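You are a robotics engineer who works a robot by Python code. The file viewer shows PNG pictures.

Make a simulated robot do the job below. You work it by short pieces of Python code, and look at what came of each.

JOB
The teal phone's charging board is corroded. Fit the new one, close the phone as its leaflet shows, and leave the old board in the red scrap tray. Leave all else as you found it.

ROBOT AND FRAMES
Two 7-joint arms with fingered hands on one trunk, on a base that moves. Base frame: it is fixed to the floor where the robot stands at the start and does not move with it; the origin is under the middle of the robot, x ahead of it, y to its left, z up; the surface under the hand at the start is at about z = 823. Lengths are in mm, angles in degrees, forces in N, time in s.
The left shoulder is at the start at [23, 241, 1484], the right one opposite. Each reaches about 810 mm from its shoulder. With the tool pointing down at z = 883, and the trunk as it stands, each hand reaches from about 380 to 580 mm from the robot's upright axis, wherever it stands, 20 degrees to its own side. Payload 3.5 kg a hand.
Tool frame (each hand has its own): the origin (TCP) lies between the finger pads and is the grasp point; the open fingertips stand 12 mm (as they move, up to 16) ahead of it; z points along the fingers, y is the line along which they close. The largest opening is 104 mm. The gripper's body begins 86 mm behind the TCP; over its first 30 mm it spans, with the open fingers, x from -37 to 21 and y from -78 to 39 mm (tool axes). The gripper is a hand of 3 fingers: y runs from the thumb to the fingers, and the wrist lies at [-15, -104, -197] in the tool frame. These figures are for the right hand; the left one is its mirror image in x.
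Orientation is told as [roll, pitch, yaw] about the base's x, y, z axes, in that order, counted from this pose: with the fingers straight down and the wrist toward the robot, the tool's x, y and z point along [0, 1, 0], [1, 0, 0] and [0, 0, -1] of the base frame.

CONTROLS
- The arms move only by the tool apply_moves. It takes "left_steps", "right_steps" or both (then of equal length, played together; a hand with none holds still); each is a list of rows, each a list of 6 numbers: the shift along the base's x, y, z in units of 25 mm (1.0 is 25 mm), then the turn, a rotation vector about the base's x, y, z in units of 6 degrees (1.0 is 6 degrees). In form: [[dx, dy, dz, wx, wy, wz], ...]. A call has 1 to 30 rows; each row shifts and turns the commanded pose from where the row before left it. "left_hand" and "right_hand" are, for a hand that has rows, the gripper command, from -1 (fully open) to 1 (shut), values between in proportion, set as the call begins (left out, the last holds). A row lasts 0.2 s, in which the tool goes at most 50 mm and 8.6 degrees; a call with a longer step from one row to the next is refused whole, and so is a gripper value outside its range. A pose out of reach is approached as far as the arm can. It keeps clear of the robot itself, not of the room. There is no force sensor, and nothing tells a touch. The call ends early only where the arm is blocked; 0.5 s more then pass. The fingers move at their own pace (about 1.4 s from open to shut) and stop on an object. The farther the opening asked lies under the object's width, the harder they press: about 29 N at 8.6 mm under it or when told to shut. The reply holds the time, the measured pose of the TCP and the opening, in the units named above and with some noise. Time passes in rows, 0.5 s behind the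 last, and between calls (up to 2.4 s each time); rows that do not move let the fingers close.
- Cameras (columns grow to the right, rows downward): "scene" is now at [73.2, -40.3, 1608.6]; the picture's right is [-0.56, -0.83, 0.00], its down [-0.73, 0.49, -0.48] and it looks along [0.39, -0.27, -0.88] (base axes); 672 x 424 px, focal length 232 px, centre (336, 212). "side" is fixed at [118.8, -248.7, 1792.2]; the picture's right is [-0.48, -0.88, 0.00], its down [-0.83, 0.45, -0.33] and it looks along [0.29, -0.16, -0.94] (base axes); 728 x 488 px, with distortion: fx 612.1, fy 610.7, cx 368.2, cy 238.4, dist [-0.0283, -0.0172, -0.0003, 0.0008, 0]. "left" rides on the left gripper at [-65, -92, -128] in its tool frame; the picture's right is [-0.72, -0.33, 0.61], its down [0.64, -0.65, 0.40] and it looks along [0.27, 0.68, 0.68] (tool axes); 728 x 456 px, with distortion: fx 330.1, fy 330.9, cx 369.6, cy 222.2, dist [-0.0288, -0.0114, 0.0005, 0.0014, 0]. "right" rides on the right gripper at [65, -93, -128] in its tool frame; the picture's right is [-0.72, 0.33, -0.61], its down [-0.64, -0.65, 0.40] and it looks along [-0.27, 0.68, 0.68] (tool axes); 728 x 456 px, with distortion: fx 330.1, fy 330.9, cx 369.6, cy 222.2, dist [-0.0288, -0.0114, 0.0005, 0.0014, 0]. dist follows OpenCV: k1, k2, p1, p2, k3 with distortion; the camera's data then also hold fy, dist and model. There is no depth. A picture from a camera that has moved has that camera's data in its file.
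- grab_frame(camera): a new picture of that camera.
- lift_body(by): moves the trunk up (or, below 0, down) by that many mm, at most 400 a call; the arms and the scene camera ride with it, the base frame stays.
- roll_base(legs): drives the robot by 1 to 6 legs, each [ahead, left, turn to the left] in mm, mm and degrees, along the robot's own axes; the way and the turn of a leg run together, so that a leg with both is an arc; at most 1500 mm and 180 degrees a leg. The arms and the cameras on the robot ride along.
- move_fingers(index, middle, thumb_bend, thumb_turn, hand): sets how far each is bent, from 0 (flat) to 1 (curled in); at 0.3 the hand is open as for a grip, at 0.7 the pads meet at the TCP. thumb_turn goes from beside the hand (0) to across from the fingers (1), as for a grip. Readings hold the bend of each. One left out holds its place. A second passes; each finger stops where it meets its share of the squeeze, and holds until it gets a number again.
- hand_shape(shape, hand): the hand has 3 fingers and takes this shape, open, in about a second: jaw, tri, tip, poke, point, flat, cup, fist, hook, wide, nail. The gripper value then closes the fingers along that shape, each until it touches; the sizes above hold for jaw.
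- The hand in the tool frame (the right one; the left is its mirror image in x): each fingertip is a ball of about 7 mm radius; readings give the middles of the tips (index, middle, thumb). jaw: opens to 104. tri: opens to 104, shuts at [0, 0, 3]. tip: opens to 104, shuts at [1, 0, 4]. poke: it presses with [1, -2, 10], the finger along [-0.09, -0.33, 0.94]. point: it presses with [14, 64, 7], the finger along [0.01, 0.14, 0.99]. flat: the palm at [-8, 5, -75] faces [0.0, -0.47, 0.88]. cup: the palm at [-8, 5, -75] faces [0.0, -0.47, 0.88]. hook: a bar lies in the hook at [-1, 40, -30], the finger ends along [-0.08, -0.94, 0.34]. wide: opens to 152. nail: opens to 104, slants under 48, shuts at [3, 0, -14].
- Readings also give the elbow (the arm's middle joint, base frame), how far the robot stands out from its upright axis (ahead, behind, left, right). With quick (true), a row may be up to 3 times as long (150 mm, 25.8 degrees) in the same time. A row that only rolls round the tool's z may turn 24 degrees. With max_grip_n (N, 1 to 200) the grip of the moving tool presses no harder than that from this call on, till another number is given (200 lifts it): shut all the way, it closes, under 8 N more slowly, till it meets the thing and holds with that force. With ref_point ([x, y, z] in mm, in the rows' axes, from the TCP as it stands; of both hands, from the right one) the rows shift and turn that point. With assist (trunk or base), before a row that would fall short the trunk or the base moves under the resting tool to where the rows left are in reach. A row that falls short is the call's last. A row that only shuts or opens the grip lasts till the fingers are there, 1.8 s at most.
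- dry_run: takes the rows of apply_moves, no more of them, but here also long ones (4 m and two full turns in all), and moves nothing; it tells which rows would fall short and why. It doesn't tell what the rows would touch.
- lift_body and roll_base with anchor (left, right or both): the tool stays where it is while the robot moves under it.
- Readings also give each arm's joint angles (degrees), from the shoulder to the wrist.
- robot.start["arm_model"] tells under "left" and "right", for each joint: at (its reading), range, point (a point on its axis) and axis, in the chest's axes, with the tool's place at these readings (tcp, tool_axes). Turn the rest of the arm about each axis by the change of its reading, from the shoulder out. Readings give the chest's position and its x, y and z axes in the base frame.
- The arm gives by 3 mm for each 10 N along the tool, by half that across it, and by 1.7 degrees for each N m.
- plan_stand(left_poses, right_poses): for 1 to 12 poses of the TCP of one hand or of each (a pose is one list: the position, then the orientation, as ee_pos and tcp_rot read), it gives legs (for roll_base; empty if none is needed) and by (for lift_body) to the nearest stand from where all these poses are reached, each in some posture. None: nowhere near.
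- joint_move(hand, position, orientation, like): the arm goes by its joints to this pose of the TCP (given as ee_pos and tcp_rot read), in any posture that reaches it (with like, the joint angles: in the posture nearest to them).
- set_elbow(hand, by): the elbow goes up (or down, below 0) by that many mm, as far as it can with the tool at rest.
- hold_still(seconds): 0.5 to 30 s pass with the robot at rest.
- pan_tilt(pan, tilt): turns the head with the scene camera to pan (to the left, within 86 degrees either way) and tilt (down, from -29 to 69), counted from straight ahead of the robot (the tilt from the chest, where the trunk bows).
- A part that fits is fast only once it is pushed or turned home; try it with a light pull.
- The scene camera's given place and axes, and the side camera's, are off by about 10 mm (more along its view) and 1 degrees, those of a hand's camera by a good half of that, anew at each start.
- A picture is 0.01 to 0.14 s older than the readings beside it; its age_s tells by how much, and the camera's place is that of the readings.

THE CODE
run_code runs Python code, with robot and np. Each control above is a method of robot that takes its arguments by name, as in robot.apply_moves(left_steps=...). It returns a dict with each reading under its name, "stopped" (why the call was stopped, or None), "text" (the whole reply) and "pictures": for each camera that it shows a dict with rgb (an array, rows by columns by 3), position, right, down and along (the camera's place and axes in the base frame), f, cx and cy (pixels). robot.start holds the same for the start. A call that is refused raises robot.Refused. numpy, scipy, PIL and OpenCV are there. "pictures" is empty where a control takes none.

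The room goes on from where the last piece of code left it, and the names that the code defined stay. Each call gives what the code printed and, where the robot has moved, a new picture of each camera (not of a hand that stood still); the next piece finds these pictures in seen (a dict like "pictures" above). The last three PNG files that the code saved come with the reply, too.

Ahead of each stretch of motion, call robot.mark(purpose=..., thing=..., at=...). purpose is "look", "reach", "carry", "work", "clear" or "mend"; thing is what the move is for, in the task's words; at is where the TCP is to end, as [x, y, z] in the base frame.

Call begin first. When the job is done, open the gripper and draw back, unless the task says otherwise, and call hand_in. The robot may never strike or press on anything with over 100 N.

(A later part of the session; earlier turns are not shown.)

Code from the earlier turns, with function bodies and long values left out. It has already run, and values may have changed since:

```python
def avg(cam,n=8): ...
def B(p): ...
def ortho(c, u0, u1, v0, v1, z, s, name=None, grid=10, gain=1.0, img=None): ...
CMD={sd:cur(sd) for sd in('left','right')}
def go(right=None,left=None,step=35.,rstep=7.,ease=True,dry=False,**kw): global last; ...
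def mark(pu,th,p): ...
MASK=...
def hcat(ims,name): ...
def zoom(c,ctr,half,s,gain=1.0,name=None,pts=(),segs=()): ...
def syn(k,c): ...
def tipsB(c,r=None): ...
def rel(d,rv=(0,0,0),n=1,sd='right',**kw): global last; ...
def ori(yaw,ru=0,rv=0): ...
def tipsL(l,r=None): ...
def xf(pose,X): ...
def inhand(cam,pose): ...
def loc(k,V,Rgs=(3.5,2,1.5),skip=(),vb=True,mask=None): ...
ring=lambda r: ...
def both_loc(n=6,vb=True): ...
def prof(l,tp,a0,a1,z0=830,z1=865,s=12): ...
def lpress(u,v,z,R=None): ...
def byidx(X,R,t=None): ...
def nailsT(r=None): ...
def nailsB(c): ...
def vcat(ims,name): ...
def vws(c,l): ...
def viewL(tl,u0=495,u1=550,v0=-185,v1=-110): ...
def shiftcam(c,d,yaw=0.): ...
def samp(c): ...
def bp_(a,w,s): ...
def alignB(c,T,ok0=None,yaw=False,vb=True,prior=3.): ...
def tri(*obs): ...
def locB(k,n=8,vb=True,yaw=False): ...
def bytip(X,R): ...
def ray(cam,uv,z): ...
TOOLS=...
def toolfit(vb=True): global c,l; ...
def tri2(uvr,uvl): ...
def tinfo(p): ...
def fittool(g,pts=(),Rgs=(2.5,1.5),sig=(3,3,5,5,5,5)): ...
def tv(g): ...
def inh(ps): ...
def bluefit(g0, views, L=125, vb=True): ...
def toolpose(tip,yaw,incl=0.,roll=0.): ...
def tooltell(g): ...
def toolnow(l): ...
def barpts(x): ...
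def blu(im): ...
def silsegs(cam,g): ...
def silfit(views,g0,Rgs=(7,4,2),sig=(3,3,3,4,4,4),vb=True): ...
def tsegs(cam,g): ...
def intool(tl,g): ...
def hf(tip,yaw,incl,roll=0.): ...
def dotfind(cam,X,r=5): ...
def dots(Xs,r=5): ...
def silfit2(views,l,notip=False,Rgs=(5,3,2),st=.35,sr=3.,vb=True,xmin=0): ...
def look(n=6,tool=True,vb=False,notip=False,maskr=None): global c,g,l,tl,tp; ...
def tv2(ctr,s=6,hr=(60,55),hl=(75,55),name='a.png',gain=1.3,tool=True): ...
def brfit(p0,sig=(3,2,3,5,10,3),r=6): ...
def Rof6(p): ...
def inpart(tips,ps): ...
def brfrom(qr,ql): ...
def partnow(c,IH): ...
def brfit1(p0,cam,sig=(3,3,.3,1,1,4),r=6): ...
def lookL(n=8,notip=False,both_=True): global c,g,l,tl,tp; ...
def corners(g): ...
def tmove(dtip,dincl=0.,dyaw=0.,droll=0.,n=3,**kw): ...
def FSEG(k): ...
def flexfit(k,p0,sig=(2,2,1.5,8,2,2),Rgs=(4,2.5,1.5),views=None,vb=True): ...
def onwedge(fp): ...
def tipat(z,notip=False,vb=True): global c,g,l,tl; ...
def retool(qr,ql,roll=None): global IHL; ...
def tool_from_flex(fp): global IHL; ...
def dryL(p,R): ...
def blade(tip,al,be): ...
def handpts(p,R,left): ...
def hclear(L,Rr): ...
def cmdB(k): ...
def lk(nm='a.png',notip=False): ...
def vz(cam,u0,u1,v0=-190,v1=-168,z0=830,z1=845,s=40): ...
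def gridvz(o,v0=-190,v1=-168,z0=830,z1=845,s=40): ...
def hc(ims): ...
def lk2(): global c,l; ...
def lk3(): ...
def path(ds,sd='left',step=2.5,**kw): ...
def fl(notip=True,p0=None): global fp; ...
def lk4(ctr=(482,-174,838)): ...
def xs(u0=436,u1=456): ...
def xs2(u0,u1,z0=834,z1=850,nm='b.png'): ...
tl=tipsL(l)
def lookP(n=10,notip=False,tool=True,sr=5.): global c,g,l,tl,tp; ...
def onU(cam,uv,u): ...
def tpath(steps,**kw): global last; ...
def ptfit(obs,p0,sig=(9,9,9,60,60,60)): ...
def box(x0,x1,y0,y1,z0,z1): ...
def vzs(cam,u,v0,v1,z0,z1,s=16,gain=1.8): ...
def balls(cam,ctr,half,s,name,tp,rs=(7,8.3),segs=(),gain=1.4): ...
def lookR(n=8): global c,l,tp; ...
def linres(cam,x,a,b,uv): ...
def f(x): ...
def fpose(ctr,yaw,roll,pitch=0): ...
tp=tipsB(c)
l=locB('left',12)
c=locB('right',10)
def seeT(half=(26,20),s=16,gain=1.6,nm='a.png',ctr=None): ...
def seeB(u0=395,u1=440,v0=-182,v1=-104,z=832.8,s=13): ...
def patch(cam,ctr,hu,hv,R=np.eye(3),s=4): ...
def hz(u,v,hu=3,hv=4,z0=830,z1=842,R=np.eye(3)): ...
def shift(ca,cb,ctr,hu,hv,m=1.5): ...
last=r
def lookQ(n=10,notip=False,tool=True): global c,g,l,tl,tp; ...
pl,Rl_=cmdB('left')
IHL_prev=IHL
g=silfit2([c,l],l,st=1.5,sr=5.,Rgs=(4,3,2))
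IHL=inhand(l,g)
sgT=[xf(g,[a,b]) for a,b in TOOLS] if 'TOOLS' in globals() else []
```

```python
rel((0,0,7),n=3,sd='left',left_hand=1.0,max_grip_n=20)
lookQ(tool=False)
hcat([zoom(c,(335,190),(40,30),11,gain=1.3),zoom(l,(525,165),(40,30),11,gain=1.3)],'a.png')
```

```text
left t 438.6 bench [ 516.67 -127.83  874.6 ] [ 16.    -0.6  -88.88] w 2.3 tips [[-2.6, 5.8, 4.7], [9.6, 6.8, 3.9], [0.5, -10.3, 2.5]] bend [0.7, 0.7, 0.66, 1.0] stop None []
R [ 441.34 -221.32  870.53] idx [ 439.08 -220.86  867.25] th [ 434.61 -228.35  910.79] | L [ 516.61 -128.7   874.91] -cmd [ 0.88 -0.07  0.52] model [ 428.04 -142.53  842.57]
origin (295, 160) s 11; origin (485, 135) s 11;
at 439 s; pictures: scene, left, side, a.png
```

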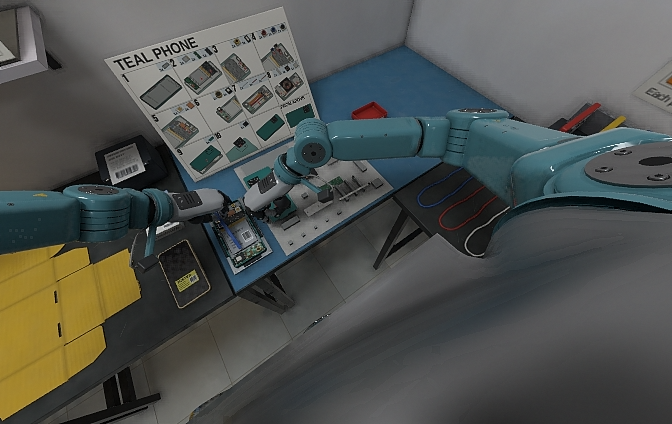

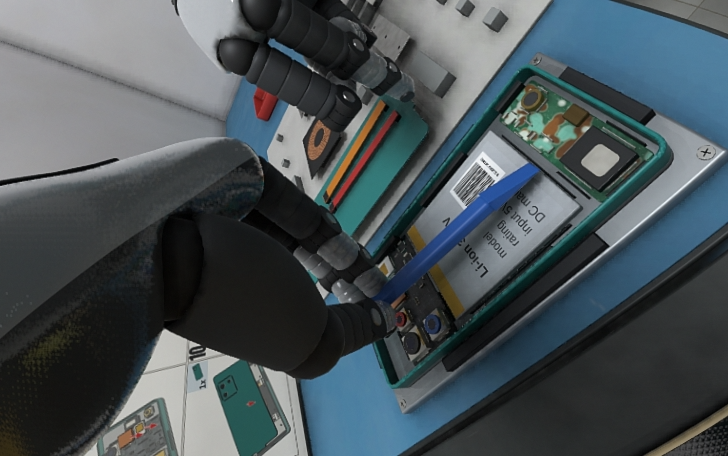

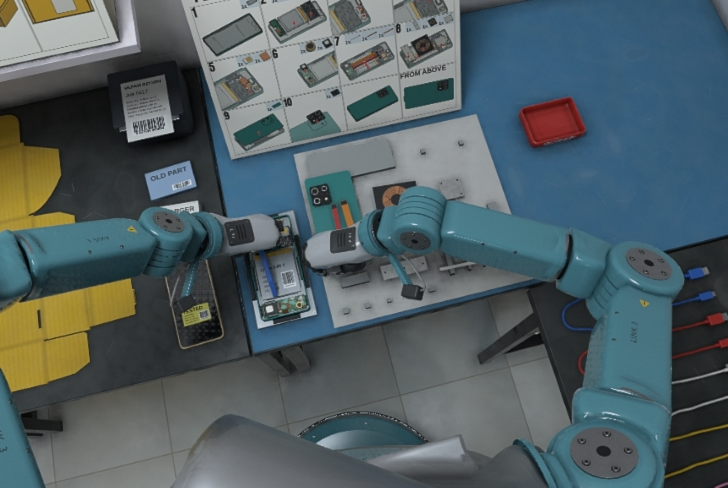

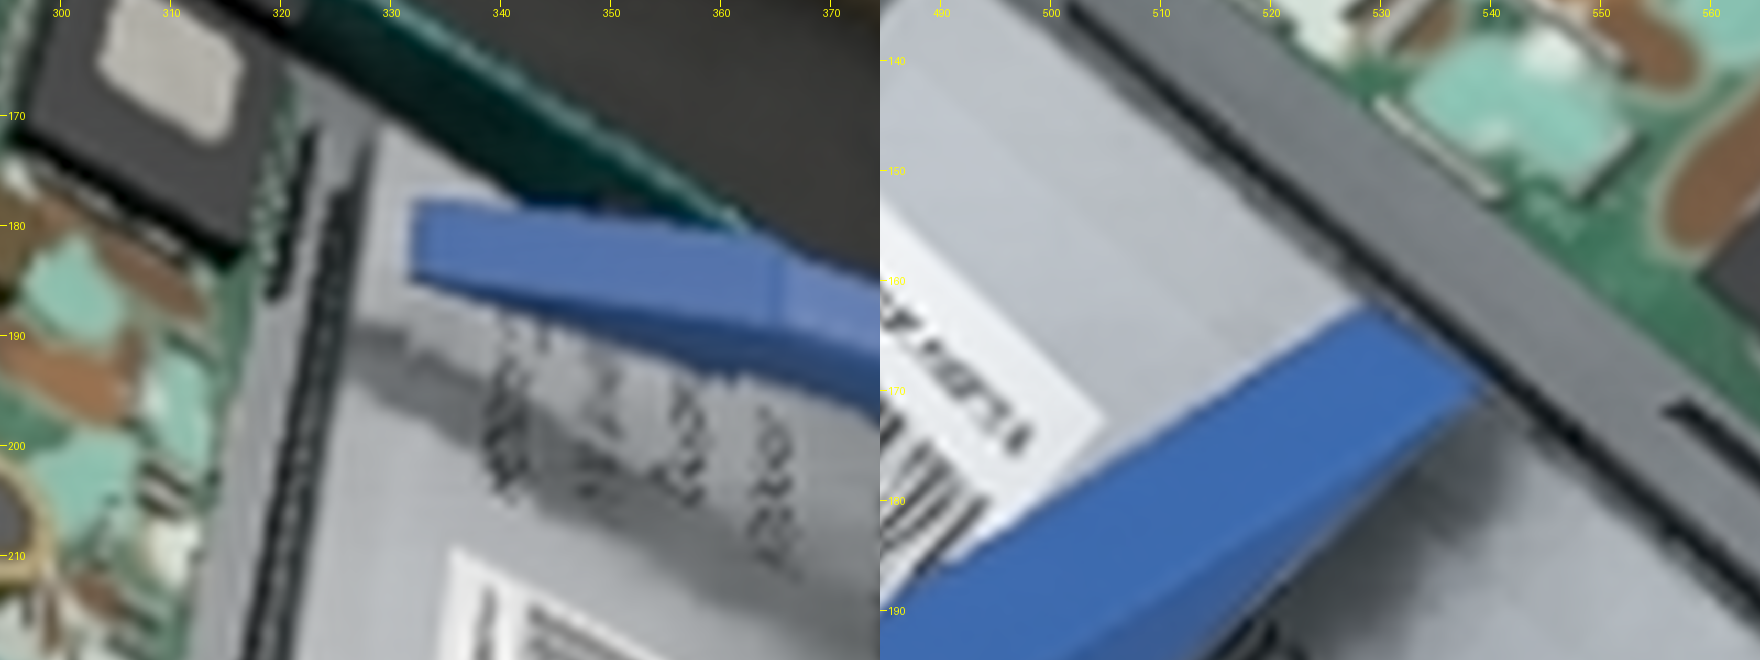

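```python
gn=retool([(332.1,177.6),(331.8,185.2)],[(539.3,169.5),(528.7,161.8)])
g=silfit2([c,l],l,st=1.5,sr=5.,Rgs=(4,3,2)); IHL=inhand(l,g); print(IHL)
sgT=[xf(g,[a,b]) for a,b in TOOLS]
hcat([zoom(c,(360,190),(60,40),7,gain=1.3,segs=sgT),zoom(l,(455,230),(100,100),2.8,gain=1.3,segs=sgT)],'a.png')
zoom(l,(370,290),(70,60),8,gain=1.8,name='b.png')
```

```text
[(array([ 427.45, -130.25,  844.94]), [0.28, 0.28]), (array([ 428.25, -137.38,  844.17]), [0.06, 0.06])]
tool tip [ 428.04 -142.53  842.57] yaw 10.1 incl 14.6 roll -4.9
tool tip [ 427.85 -133.81  844.2 ] yaw 4.7 incl 13.7 roll -5.0
sil n [39, 65] med 0.23 x [ 0.01 -0.23  0.39 -0.79  0.07  0.13] tool tip [ 427.77 -133.78  844.47] yaw 4.8 incl 13.8 roll -5.7
(array([-93.89,   2.95,   4.69]), array([[-1.  ,  0.05,  0.05],
       [ 0.06,  0.99,  0.13],
       [-0.04,  0.13, -0.99]]))
origin (300, 150) s 7; origin (355, 130) s 2.8; origin (300, 230) s 8;
at 439 s; pictures: a.png, b.png
```

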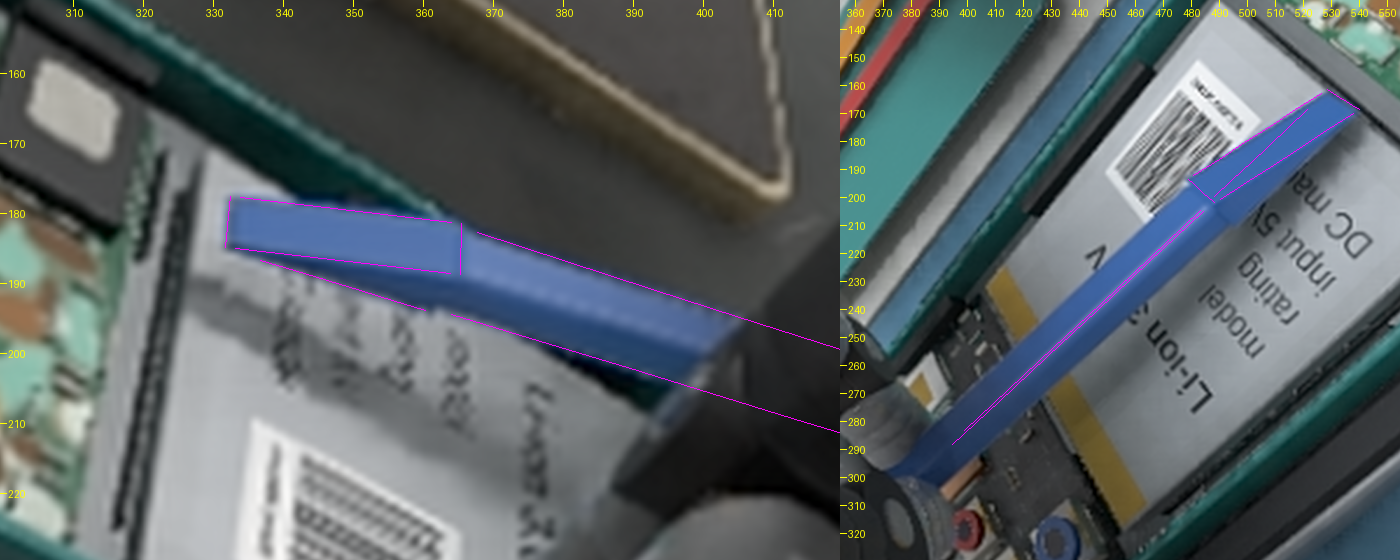

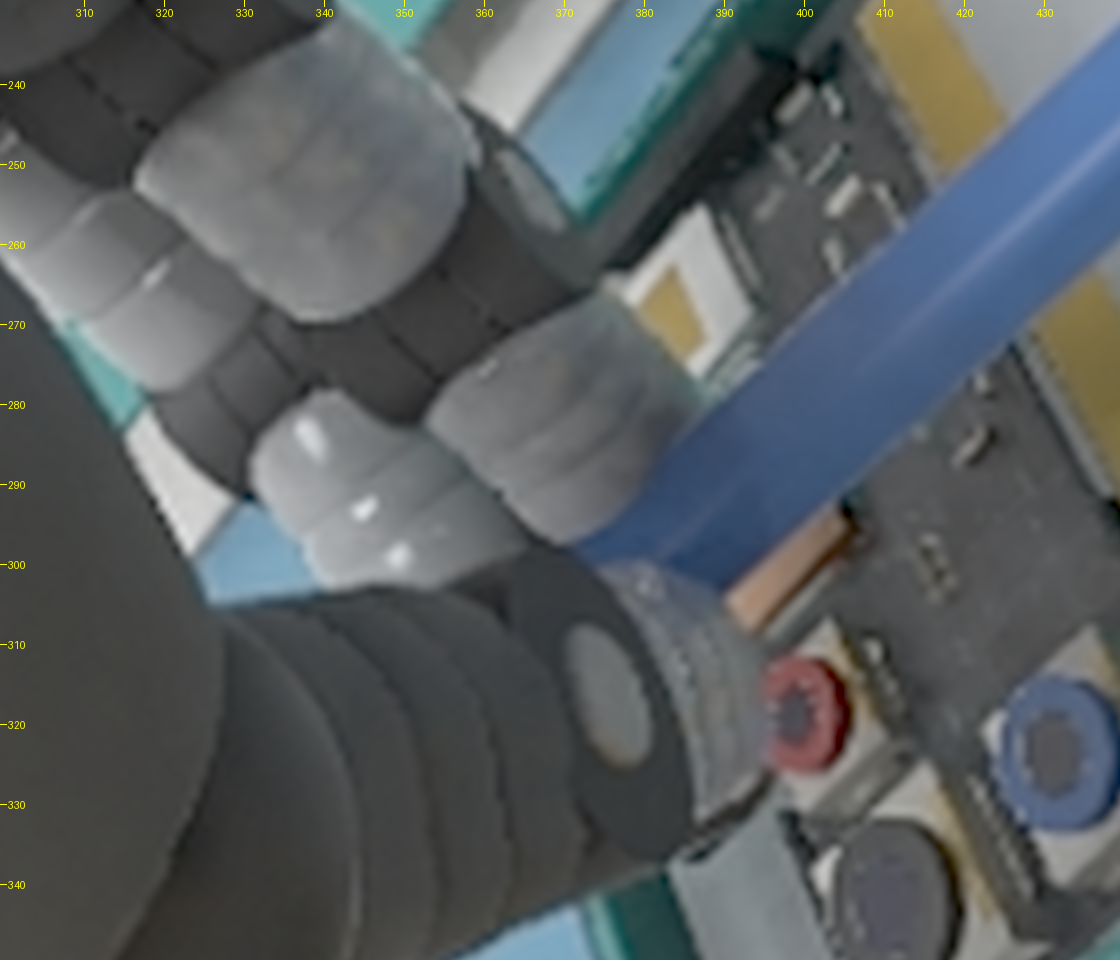

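```python
syn('left',l)
wl=[hf((424.5,-124,841),0,11.5,-5),hf((423.2,-124,835.6),0,11.5,-5)]
mark('reach','speaker',wl[-1][0])
go(left=wl,step=3.5,rstep=2)
lookQ(); seeT()
SPref=(l,c)
```

```text
left t 440.2 bench [ 512.34 -125.56  860.4 ] [ 13.9   -1.6  -94.18] w 2.3 tips [[-2.6, 5.8, 4.7], [9.6, 6.8, 3.9], [0.5, -10.3, 2.5]] bend [0.7, 0.7, 0.66, 1.0] stop None []
R [ 441.37 -221.38  870.51] idx [ 439.11 -220.91  867.23] th [ 434.65 -228.4   910.77] | L [ 514.39 -127.9   859.12] -cmd [ 1.08 -1.64 -3.32] model [ 424.33 -125.2   832.15]
sil n [40, 61] med 0.26 x [-1.1  -1.77  2.04 -0.2  -0.96 -0.9 ] tool tip [ 424.61 -122.25  836.19] yaw -1.1 incl 10.5 roll -5.2
origin (298, 156) s 16; origin (508, 146) s 16;
at 440 s; pictures: scene, left, side, a.png
```

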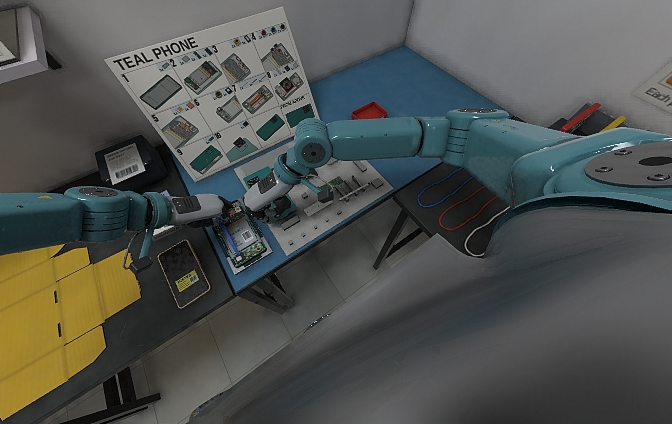

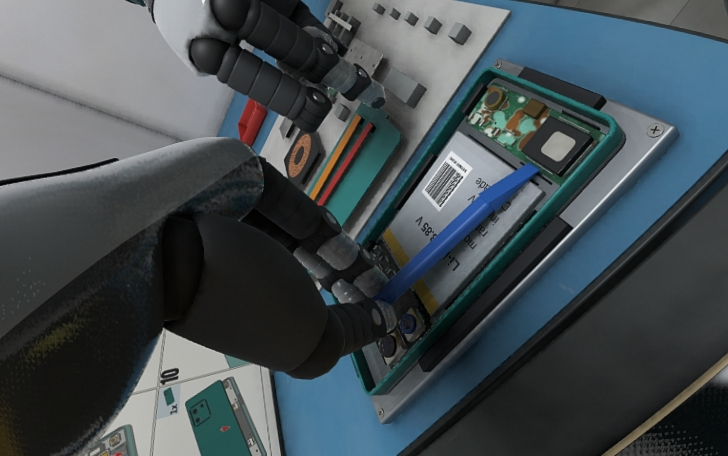

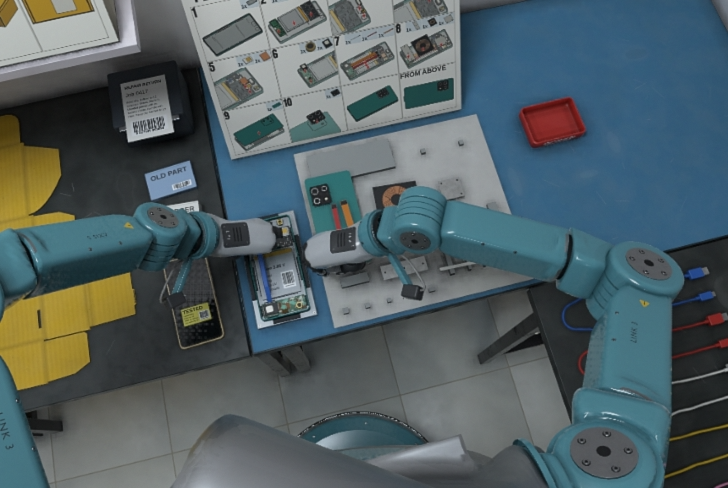

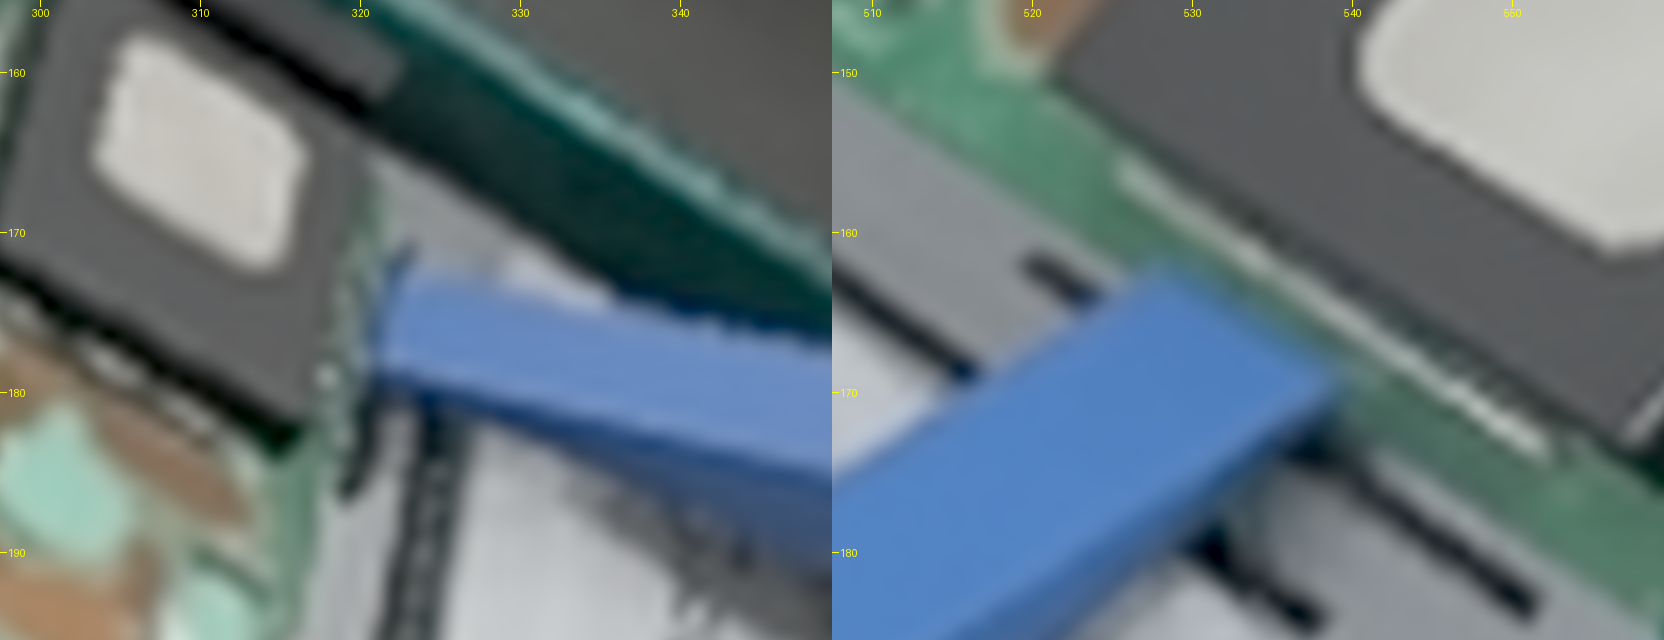

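```python
V={'right':avg('right',8),'left':avg('left',8)}
l2=loc('left',V,mask=MASK['left']); l3=locB('left',8)
print(B(last['left_ee_pos']))
for cam in(l2,l3): print(toolnow(cam)[:3])
vcat([ortho(cam,385,470,-190,-95,835.7,8,grid=5,gain=1.3) for cam in(l2,l3)],'b.png')
```

```text
left n 77 med 0.09 sd [0.14 0.13 0.13] TCP [ 512.27 -125.95  861.84] [ 13.87  -1.62 -94.12] -cmd [-1.04  0.32 -0.6 ]
batt fit d [ 1.42 -1.3  -3.84 -0.  ] rms 0.60 used 0.03
left TCP [ 514.39 -127.93  859.1 ] [ 13.87  -1.65 -94.09] -cmd [ 1.08 -1.66 -3.34]
[ 512.34 -125.56  860.4 ]
[ 422.21 -123.18  834.87]
[ 424.33 -125.22  832.13]
at 440 s; pictures: b.png
```

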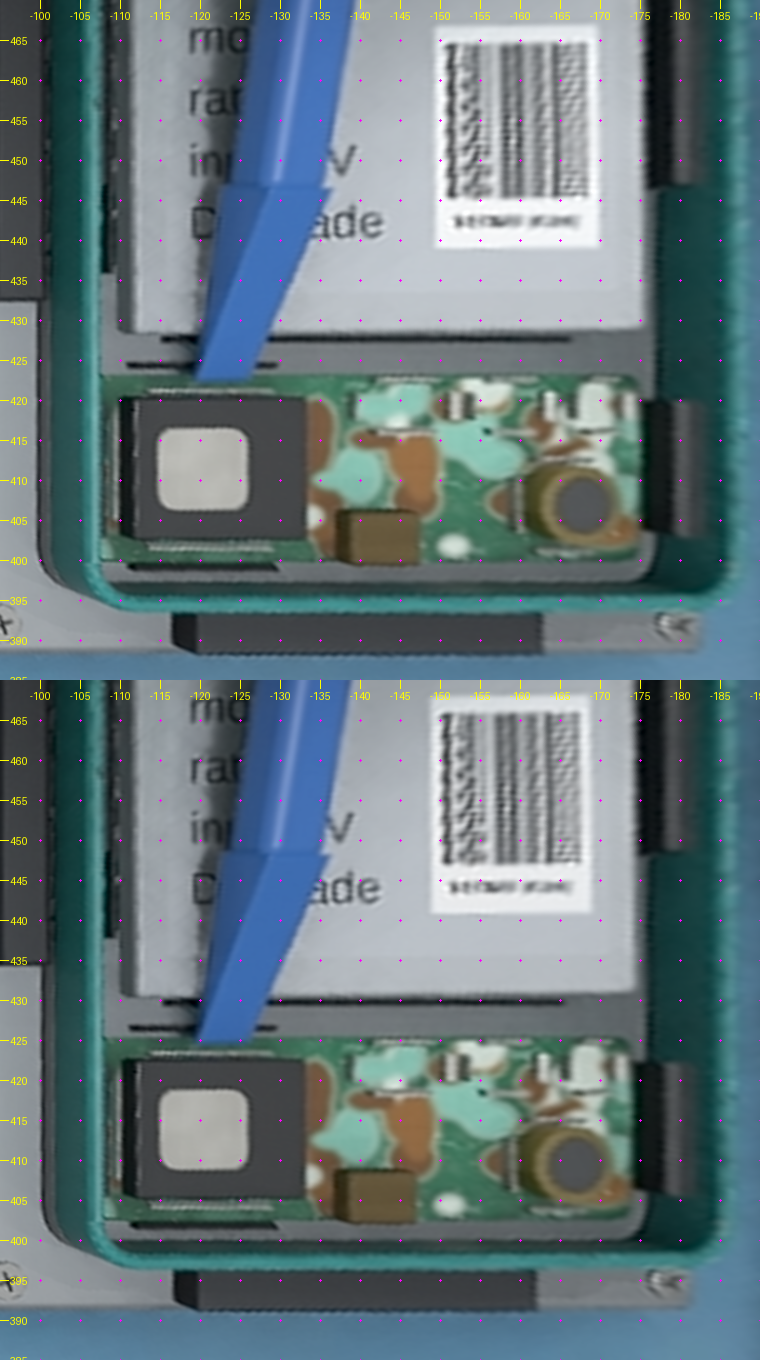

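```python
def lookS(n=8,notip=False,tool=True):
    global c,l,tp,tl,g
    V={k:avg(k,n) for k in('right','left')}
    c=loc('right',V,vb=False); l=loc('left',V,vb=False,mask=MASK['left']); tp=tipsB(c); tl=tipsL(l)
    print('R',c['tcp'],'idx',tp[0],'th',tp[2],'| L',l['tcp'],'-cmd',l['tcp']-B(CMD['left'][0]),'model',toolnow(l)[:3])
    if tool: g=silfit2([c,l],l,notip=notip,st=.5,sr=5.,Rgs=(6,4,3,2))
lookS(); SPref=(l,c)
mark('work','speaker',cmdB('left')[0]+[-4,0,-8])
tpath([((-1.6,0,-0.4),0,0,0,2),((-2.8,0,-0.3),0,0,0,3)])
lookS(notip=2); seeT()
def chk():
    for nm,ctr,hu,hv in(('spk',(412,-121,835.6),7,8),('board',(411,-150,832.7),5,7),('motor',(407,-167.4,835.7),5,5),('batt',(445,-160,835.7),6,8)):
        print(nm,shift(SPref[0],l,ctr,hu,hv,3),shift(SPref[1],c,ctr,hu,hv,3))
chk()
```

```text
R [ 441.37 -221.38  870.51] idx [ 439.11 -220.91  867.23] th [ 434.65 -228.4   910.77] | L [ 512.27 -125.95  861.84] -cmd [-1.04  0.31 -0.6 ] model [ 422.21 -123.18  834.87]
sil n [45, 60] med 0.20 x [-0.32 -0.22  0.26 -0.4  -0.12 -0.05] tool tip [ 422.42 -122.89  835.41] yaw -0.4 incl 11.5 roll -5.3
left t 441.4 bench [ 509.6  -126.91  861.9 ] [ 14.1   -1.6  -94.08] w 2.3 tips [[-2.6, 5.8, 4.7], [9.6, 6.8, 3.9], [0.5, -10.3, 2.5]] bend [0.7, 0.7, 0.66, 1.0] stop None []
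R [ 441.56 -221.42  870.44] idx [ 439.3  -220.96  867.16] th [ 434.84 -228.44  910.7 ] | L [ 509.94 -126.73  862.25] -cmd [ 1.03 -0.47  0.51] model [ 419.93 -124.03  835.11]
sil n [39, 57] med 0.20 x [-0.08  0.03  0.2  -0.11 -0.55 -0.09] tool tip [ 419.75 -124.    836.22] yaw -0.3 incl 11.1 roll -5.1
origin (292, 154) s 16; origin (507, 144) s 16; spk (array([0., 0.]), 1.0) (array([0., 0.]), 1.0)
board (array([0., 0.]), 0.99) (array([0., 0.]), 1.0)
motor (array([0., 0.]), 0.98) (array([0., 0.]), 0.98)
batt (array([0., 0.]), 0.97) (array([ 0.1, -0.1]), 0.97)
at 441 s; pictures: scene, side, a.png
```

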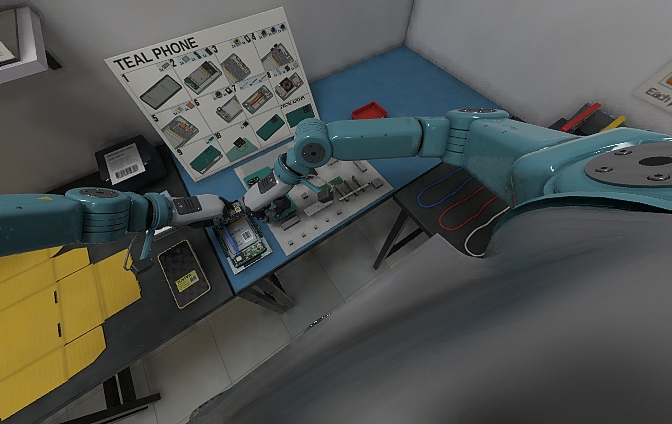

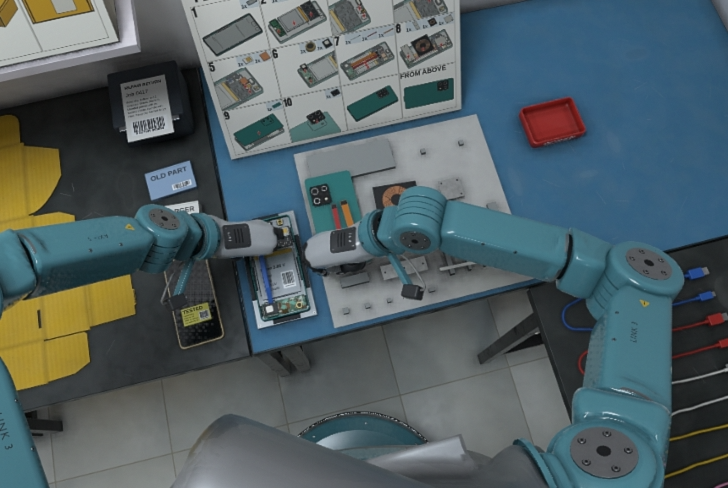

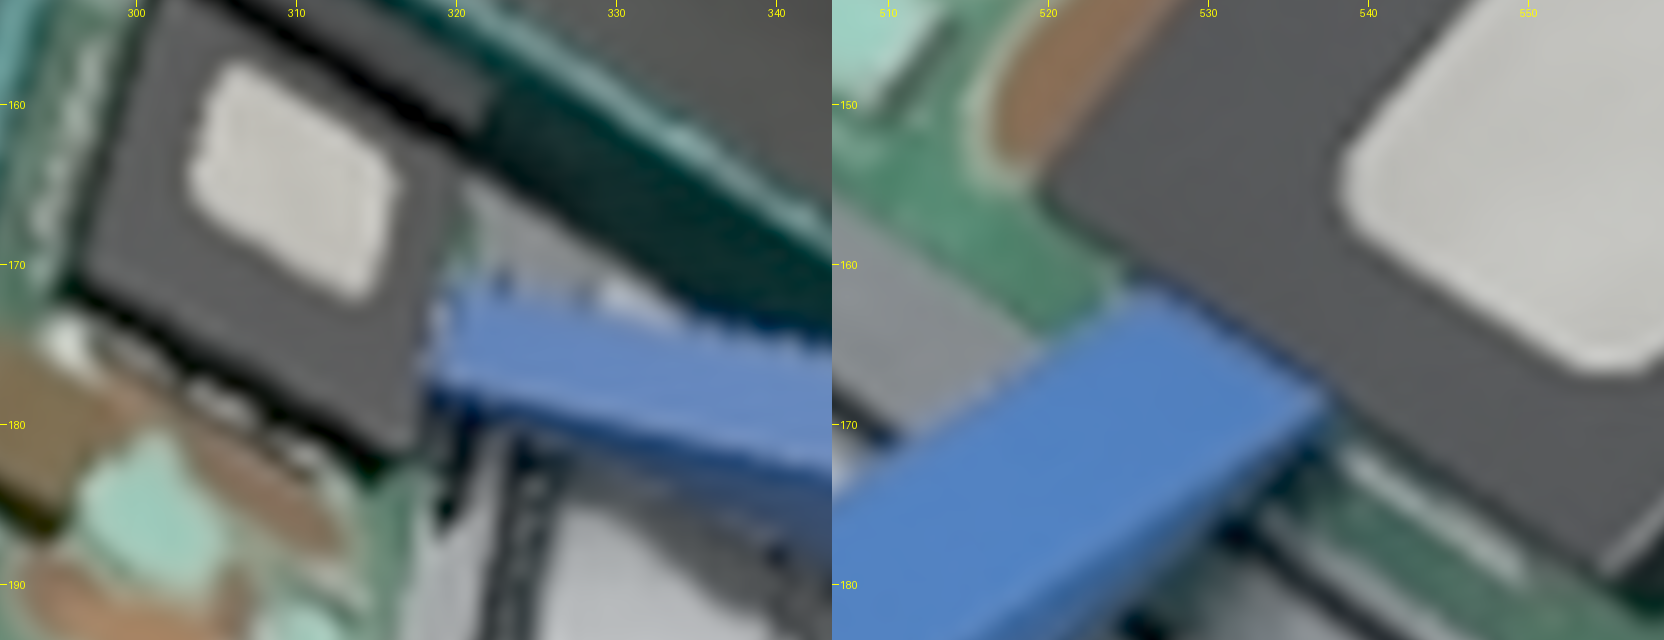

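```python
print(tri2((319.6,171),(537.8,168.3)),tri2((318.0,178),(526.3,160.5)))
print('spk corner',tri2((315.7,181),(519.6,155.5)))
print(hz(412,-119.5,7,8,833,838),hz(445,-160,6,8,833,838),hz(411,-150,4,6,830,836))
```

```text
(array([ 420.08, -120.63,  836.77]), [0.09, 0.09]) (array([ 420.18, -128.19,  836.  ]), [0.04, 0.04])
spk corner (array([ 419.48, -132.58,  835.86]), [0.51, 0.51])
(np.float64(836.4), 0.99) (np.float64(836.1), 0.96) (np.float64(832.7), 0.98)
at 441 s; pictures: none, as the robot has not moved
```

```python
tpath([((3.3,0,0),0,0,0,2),((0,0,-2.0),0,0,-1.5,2),((-3.4,0,-0.6),0,0,0,4)])
lookS(notip=2); seeT(); chk()
```

```text
left t 443.2 bench [ 511.08 -127.03  859.5 ] [ 14.2   -0.4  -93.78] w 1.0 tips [[-4.6, 5.1, 4.1], [9.6, 6.8, 3.9], [0.5, -10.3, 2.5]] bend [0.7, 0.7, 0.67, 1.0] stop None []
R [ 441.6  -221.41  870.37] idx [ 439.34 -220.94  867.09] th [ 434.88 -228.43  910.63] | L [ 510.46 -126.83  859.01] -cmd [ 1.64 -0.35 -0.07] model [ 420.55 -124.01  831.55]
sil n [41, 56] med 0.20 x [ 0.34 -0.74 -0.08 -0.19 -1.88 -2.23] tool tip [ 419.51 -119.92  834.92] yaw -2.3 incl 9.8 roll -6.8
origin (292, 152) s 16; origin (513, 145) s 16; spk (array([0. , 0.1]), 1.0) (array([ 0. , -0.1]), 1.0)
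board (array([0. , 0.1]), 1.0) (array([0., 0.]), 1.0)
motor (array([0. , 0.1]), 0.98) (array([0.1, 0. ]), 0.98)
batt (array([0. , 0.1]), 0.95) (array([ 0.1, -0.1]), 0.96)
at 443 s; pictures: scene, left, side, a.png
```

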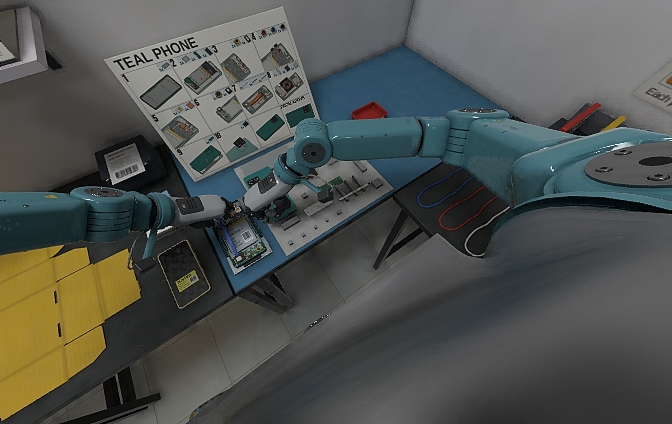

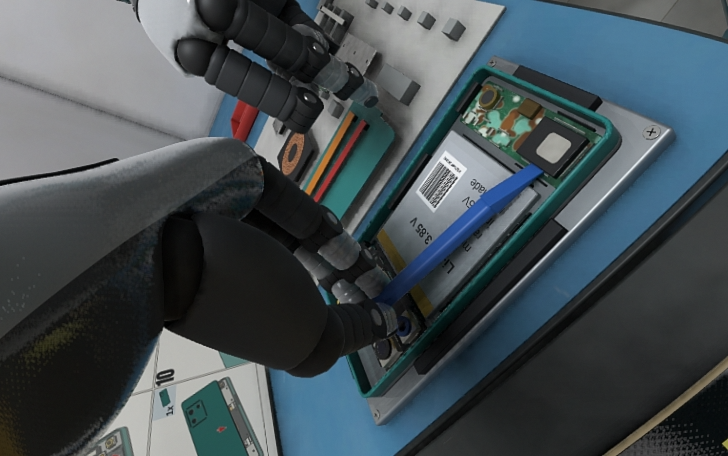

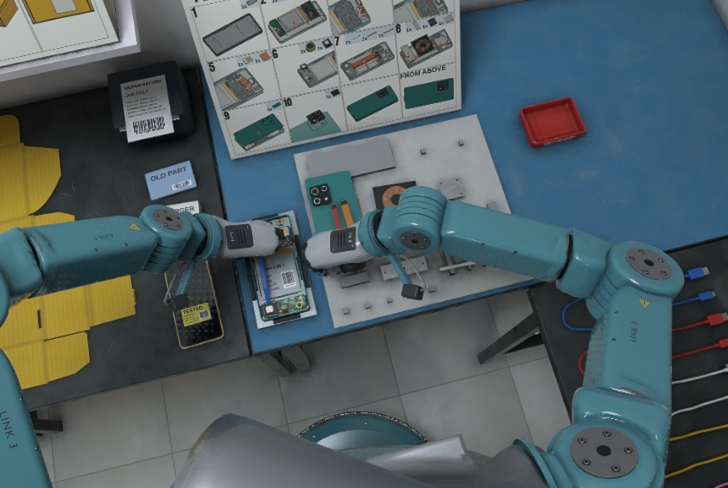

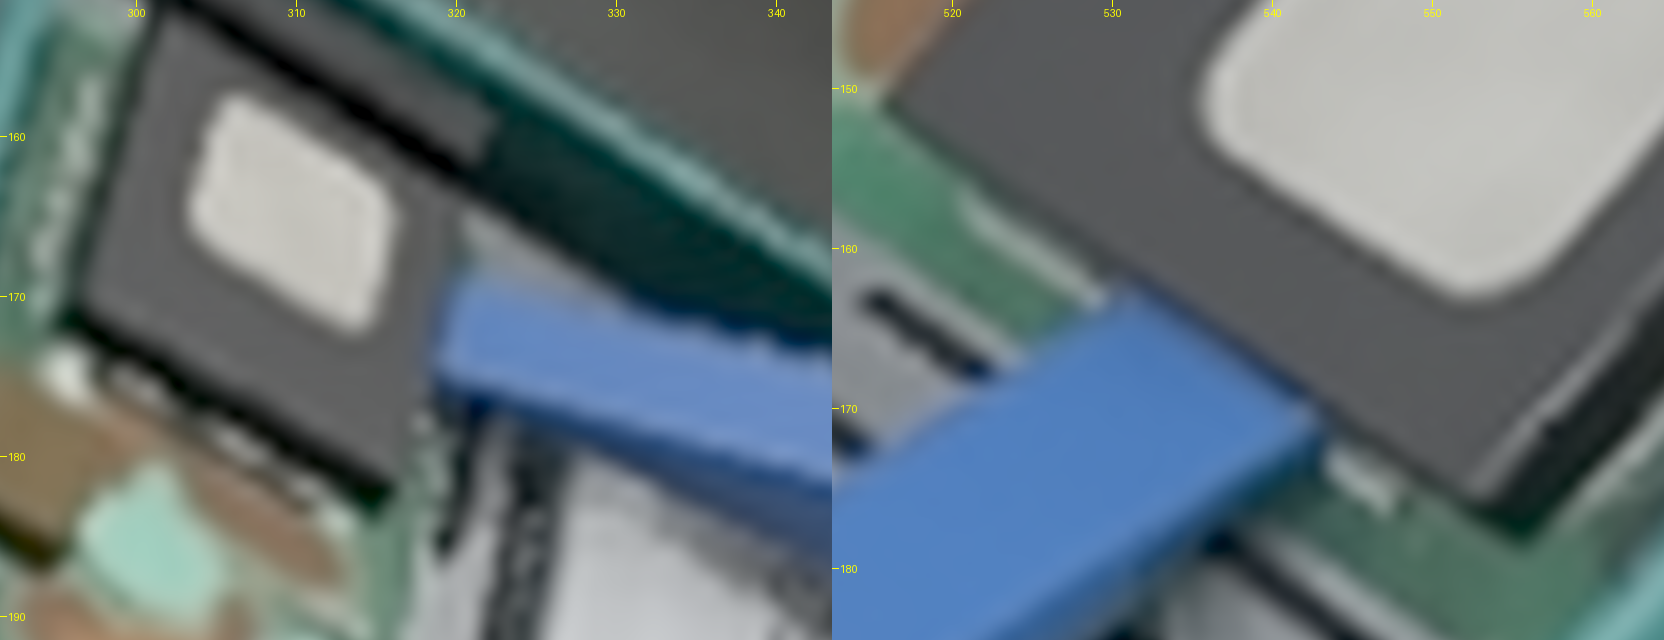

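```python
tpath([((-0.6,0,0),-4,0,0,5)])
lookS(notip=2); seeT(); chk(); print(hz(416,-119.5,3,8,833,839),hz(408,-119.5,3,8,833,839))
```

```text
left t 444.7 bench [ 512.17 -128.81  852.7 ] [ 10.1   -0.3  -93.58] w 0.7 tips [[-11.3, 5.8, 3.3], [9.6, 6.8, 3.9], [-0.1, -12.6, 2.5]] bend [0.69, 0.7, 0.66, 1.0] stop None []
R [ 441.81 -221.66  870.29] idx [ 439.56 -221.19  867.01] th [ 435.1  -228.67  910.56] | L [ 511.71 -128.1   853.33] -cmd [ 1.84 -1.62  0.6 ] model [ 420.07 -125.53  832.32]
sil n [45, 21] med 0.71 x [ 0.5  -2.04 -1.74 -0.2  -5.38 -1.29] tool tip [ 418.65 -122.21  839.82] yaw -0.7 incl 2.4 roll -6.9
origin (294, 148) s 16; origin (509, 139) s 16; spk (array([-1.2,  0.3]), 0.99) (array([-0.9,  1.2]), 0.99)
board (array([0. , 0.3]), 0.99) (array([0. , 0.4]), 0.99)
motor (array([0. , 0.1]), 0.97) (array([0.1, 0.1]), 0.98)
batt (array([0. , 0.1]), 0.93) (array([0. , 0.2]), 0.96)
(np.float64(837.2), 0.99) (np.float64(836.8), 0.97)
at 445 s; pictures: scene, left, side, a.png
```

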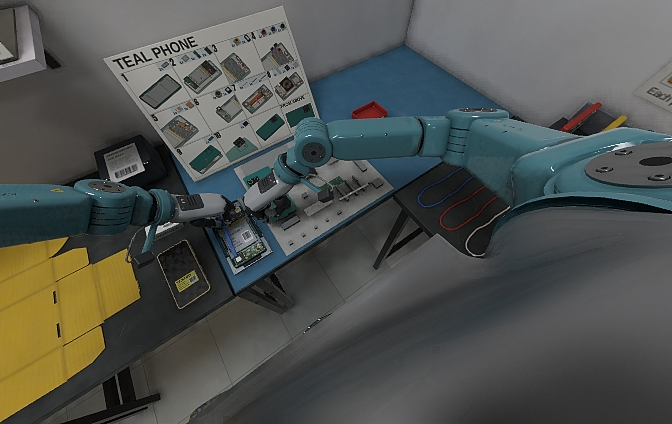

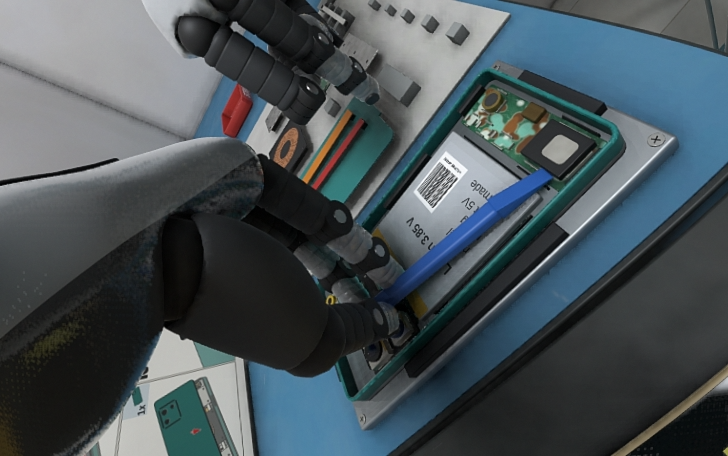

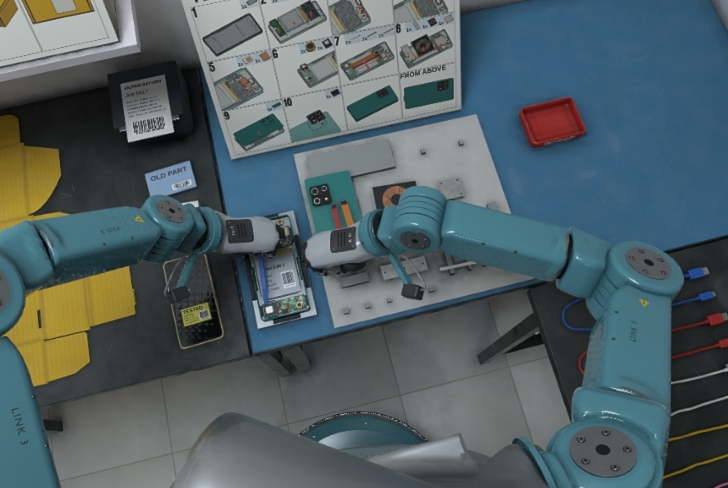

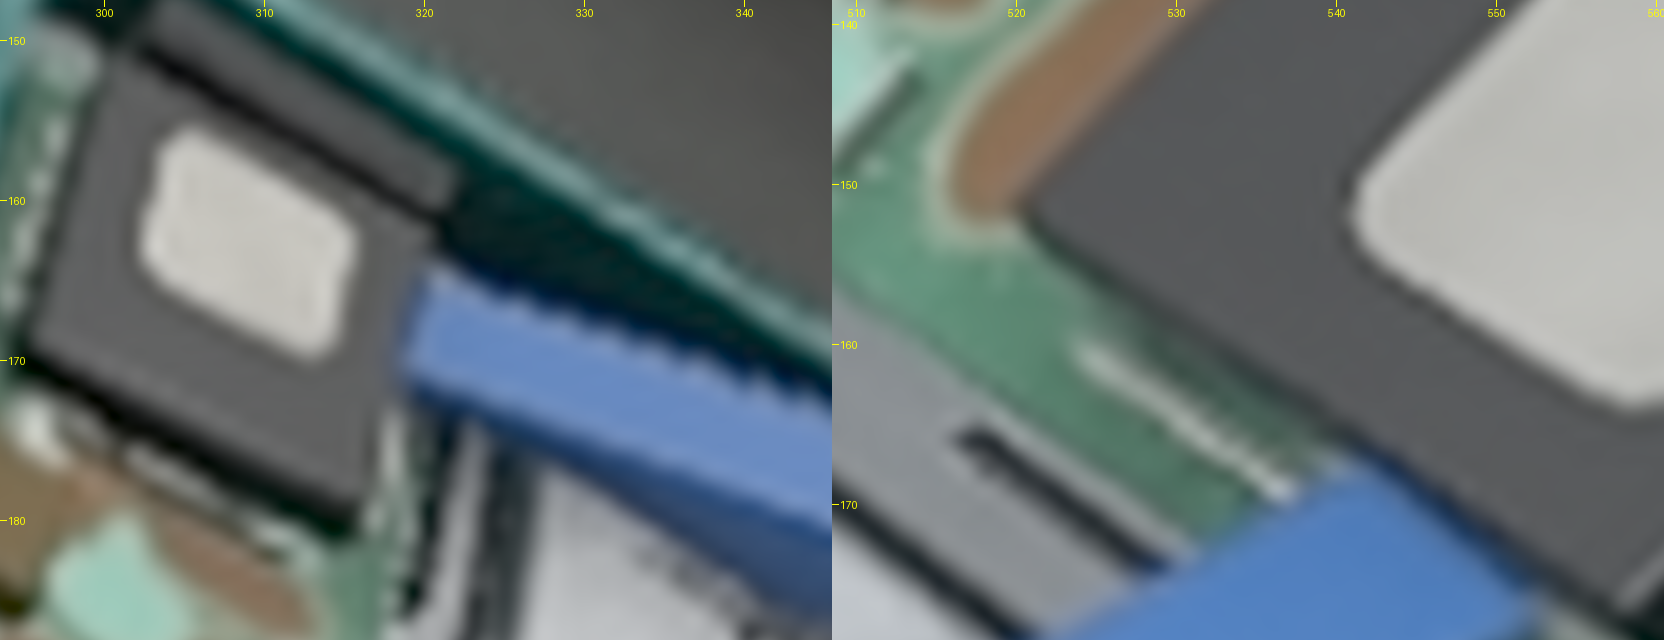

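```python
mark('clear','speaker',cmdB('left')[0]+[6,0,16])
tpath([((4.5,0,1.5),2,0,0,3),((3,0,7),3,0,0,3)])
pw=np.array([440,-290,880.]); Rw=ori(80,ru=14)
print(hclear(hf((423,-161,832),0,32,-5),(pw,Rw)))
go(right=[(pw,Rw)],step=20)
lookS(tool=False); chk()
hcat([zoom(c,(426,-120,843),(40,30),11,gain=1.3),zoom(l,(545,165),(40,30),11,gain=1.3)],'a.png')
seeB()
```

```text
left t 446.4 bench [ 513.24 -126.98  867.3 ] [ 14.7    0.   -93.78] w 1.9 tips [[-8.7, 7.0, 5.3], [9.6, 6.8, 3.9], [-1.9, -11.3, 2.1]] bend [0.68, 0.7, 0.66, 1.0] stop None []
(np.float64(25.0), (np.int64(1), np.int64(1)), array([ 473., -196.,  922.]), array([ 446., -266.,  927.]))
right t 447.9 bench [ 439.92 -286.63  877.3 ] [  2.4  -13.9   79.62] w 0.2 tips [[2.2, -0.6, 3.3], [-9.5, -3.3, -47.6], [5.9, -2.8, -40.9]] bend [0.71, 0.93, 1.0, 1.0] stop None []
R [ 438.98 -288.09  878.55] idx [ 436.72 -287.48  875.29] th [ 432.59 -299.74  917.78] | L [ 514.   -126.82  868.42] -cmd [-1.25 -0.34 -0.73] model [ 424.34 -123.94  840.15]
spk (array([-0.7, -0.2]), 1.0) (array([-0.9, -0.4]), 0.99)
board (array([0. , 0.2]), 0.99) (array([-0.1, -0.1]), 0.96)
motor (array([0.1, 0.1]), 0.95) (array([-0.1,  0.4]), 0.86)
batt (array([0. , 0.2]), 0.96) (array([-0.1,  0.4]), 0.93)
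origin (297, 124) s 11; origin (505, 135) s 11;
at 448 s; pictures: scene, right, left, side, a.png, b.png
```

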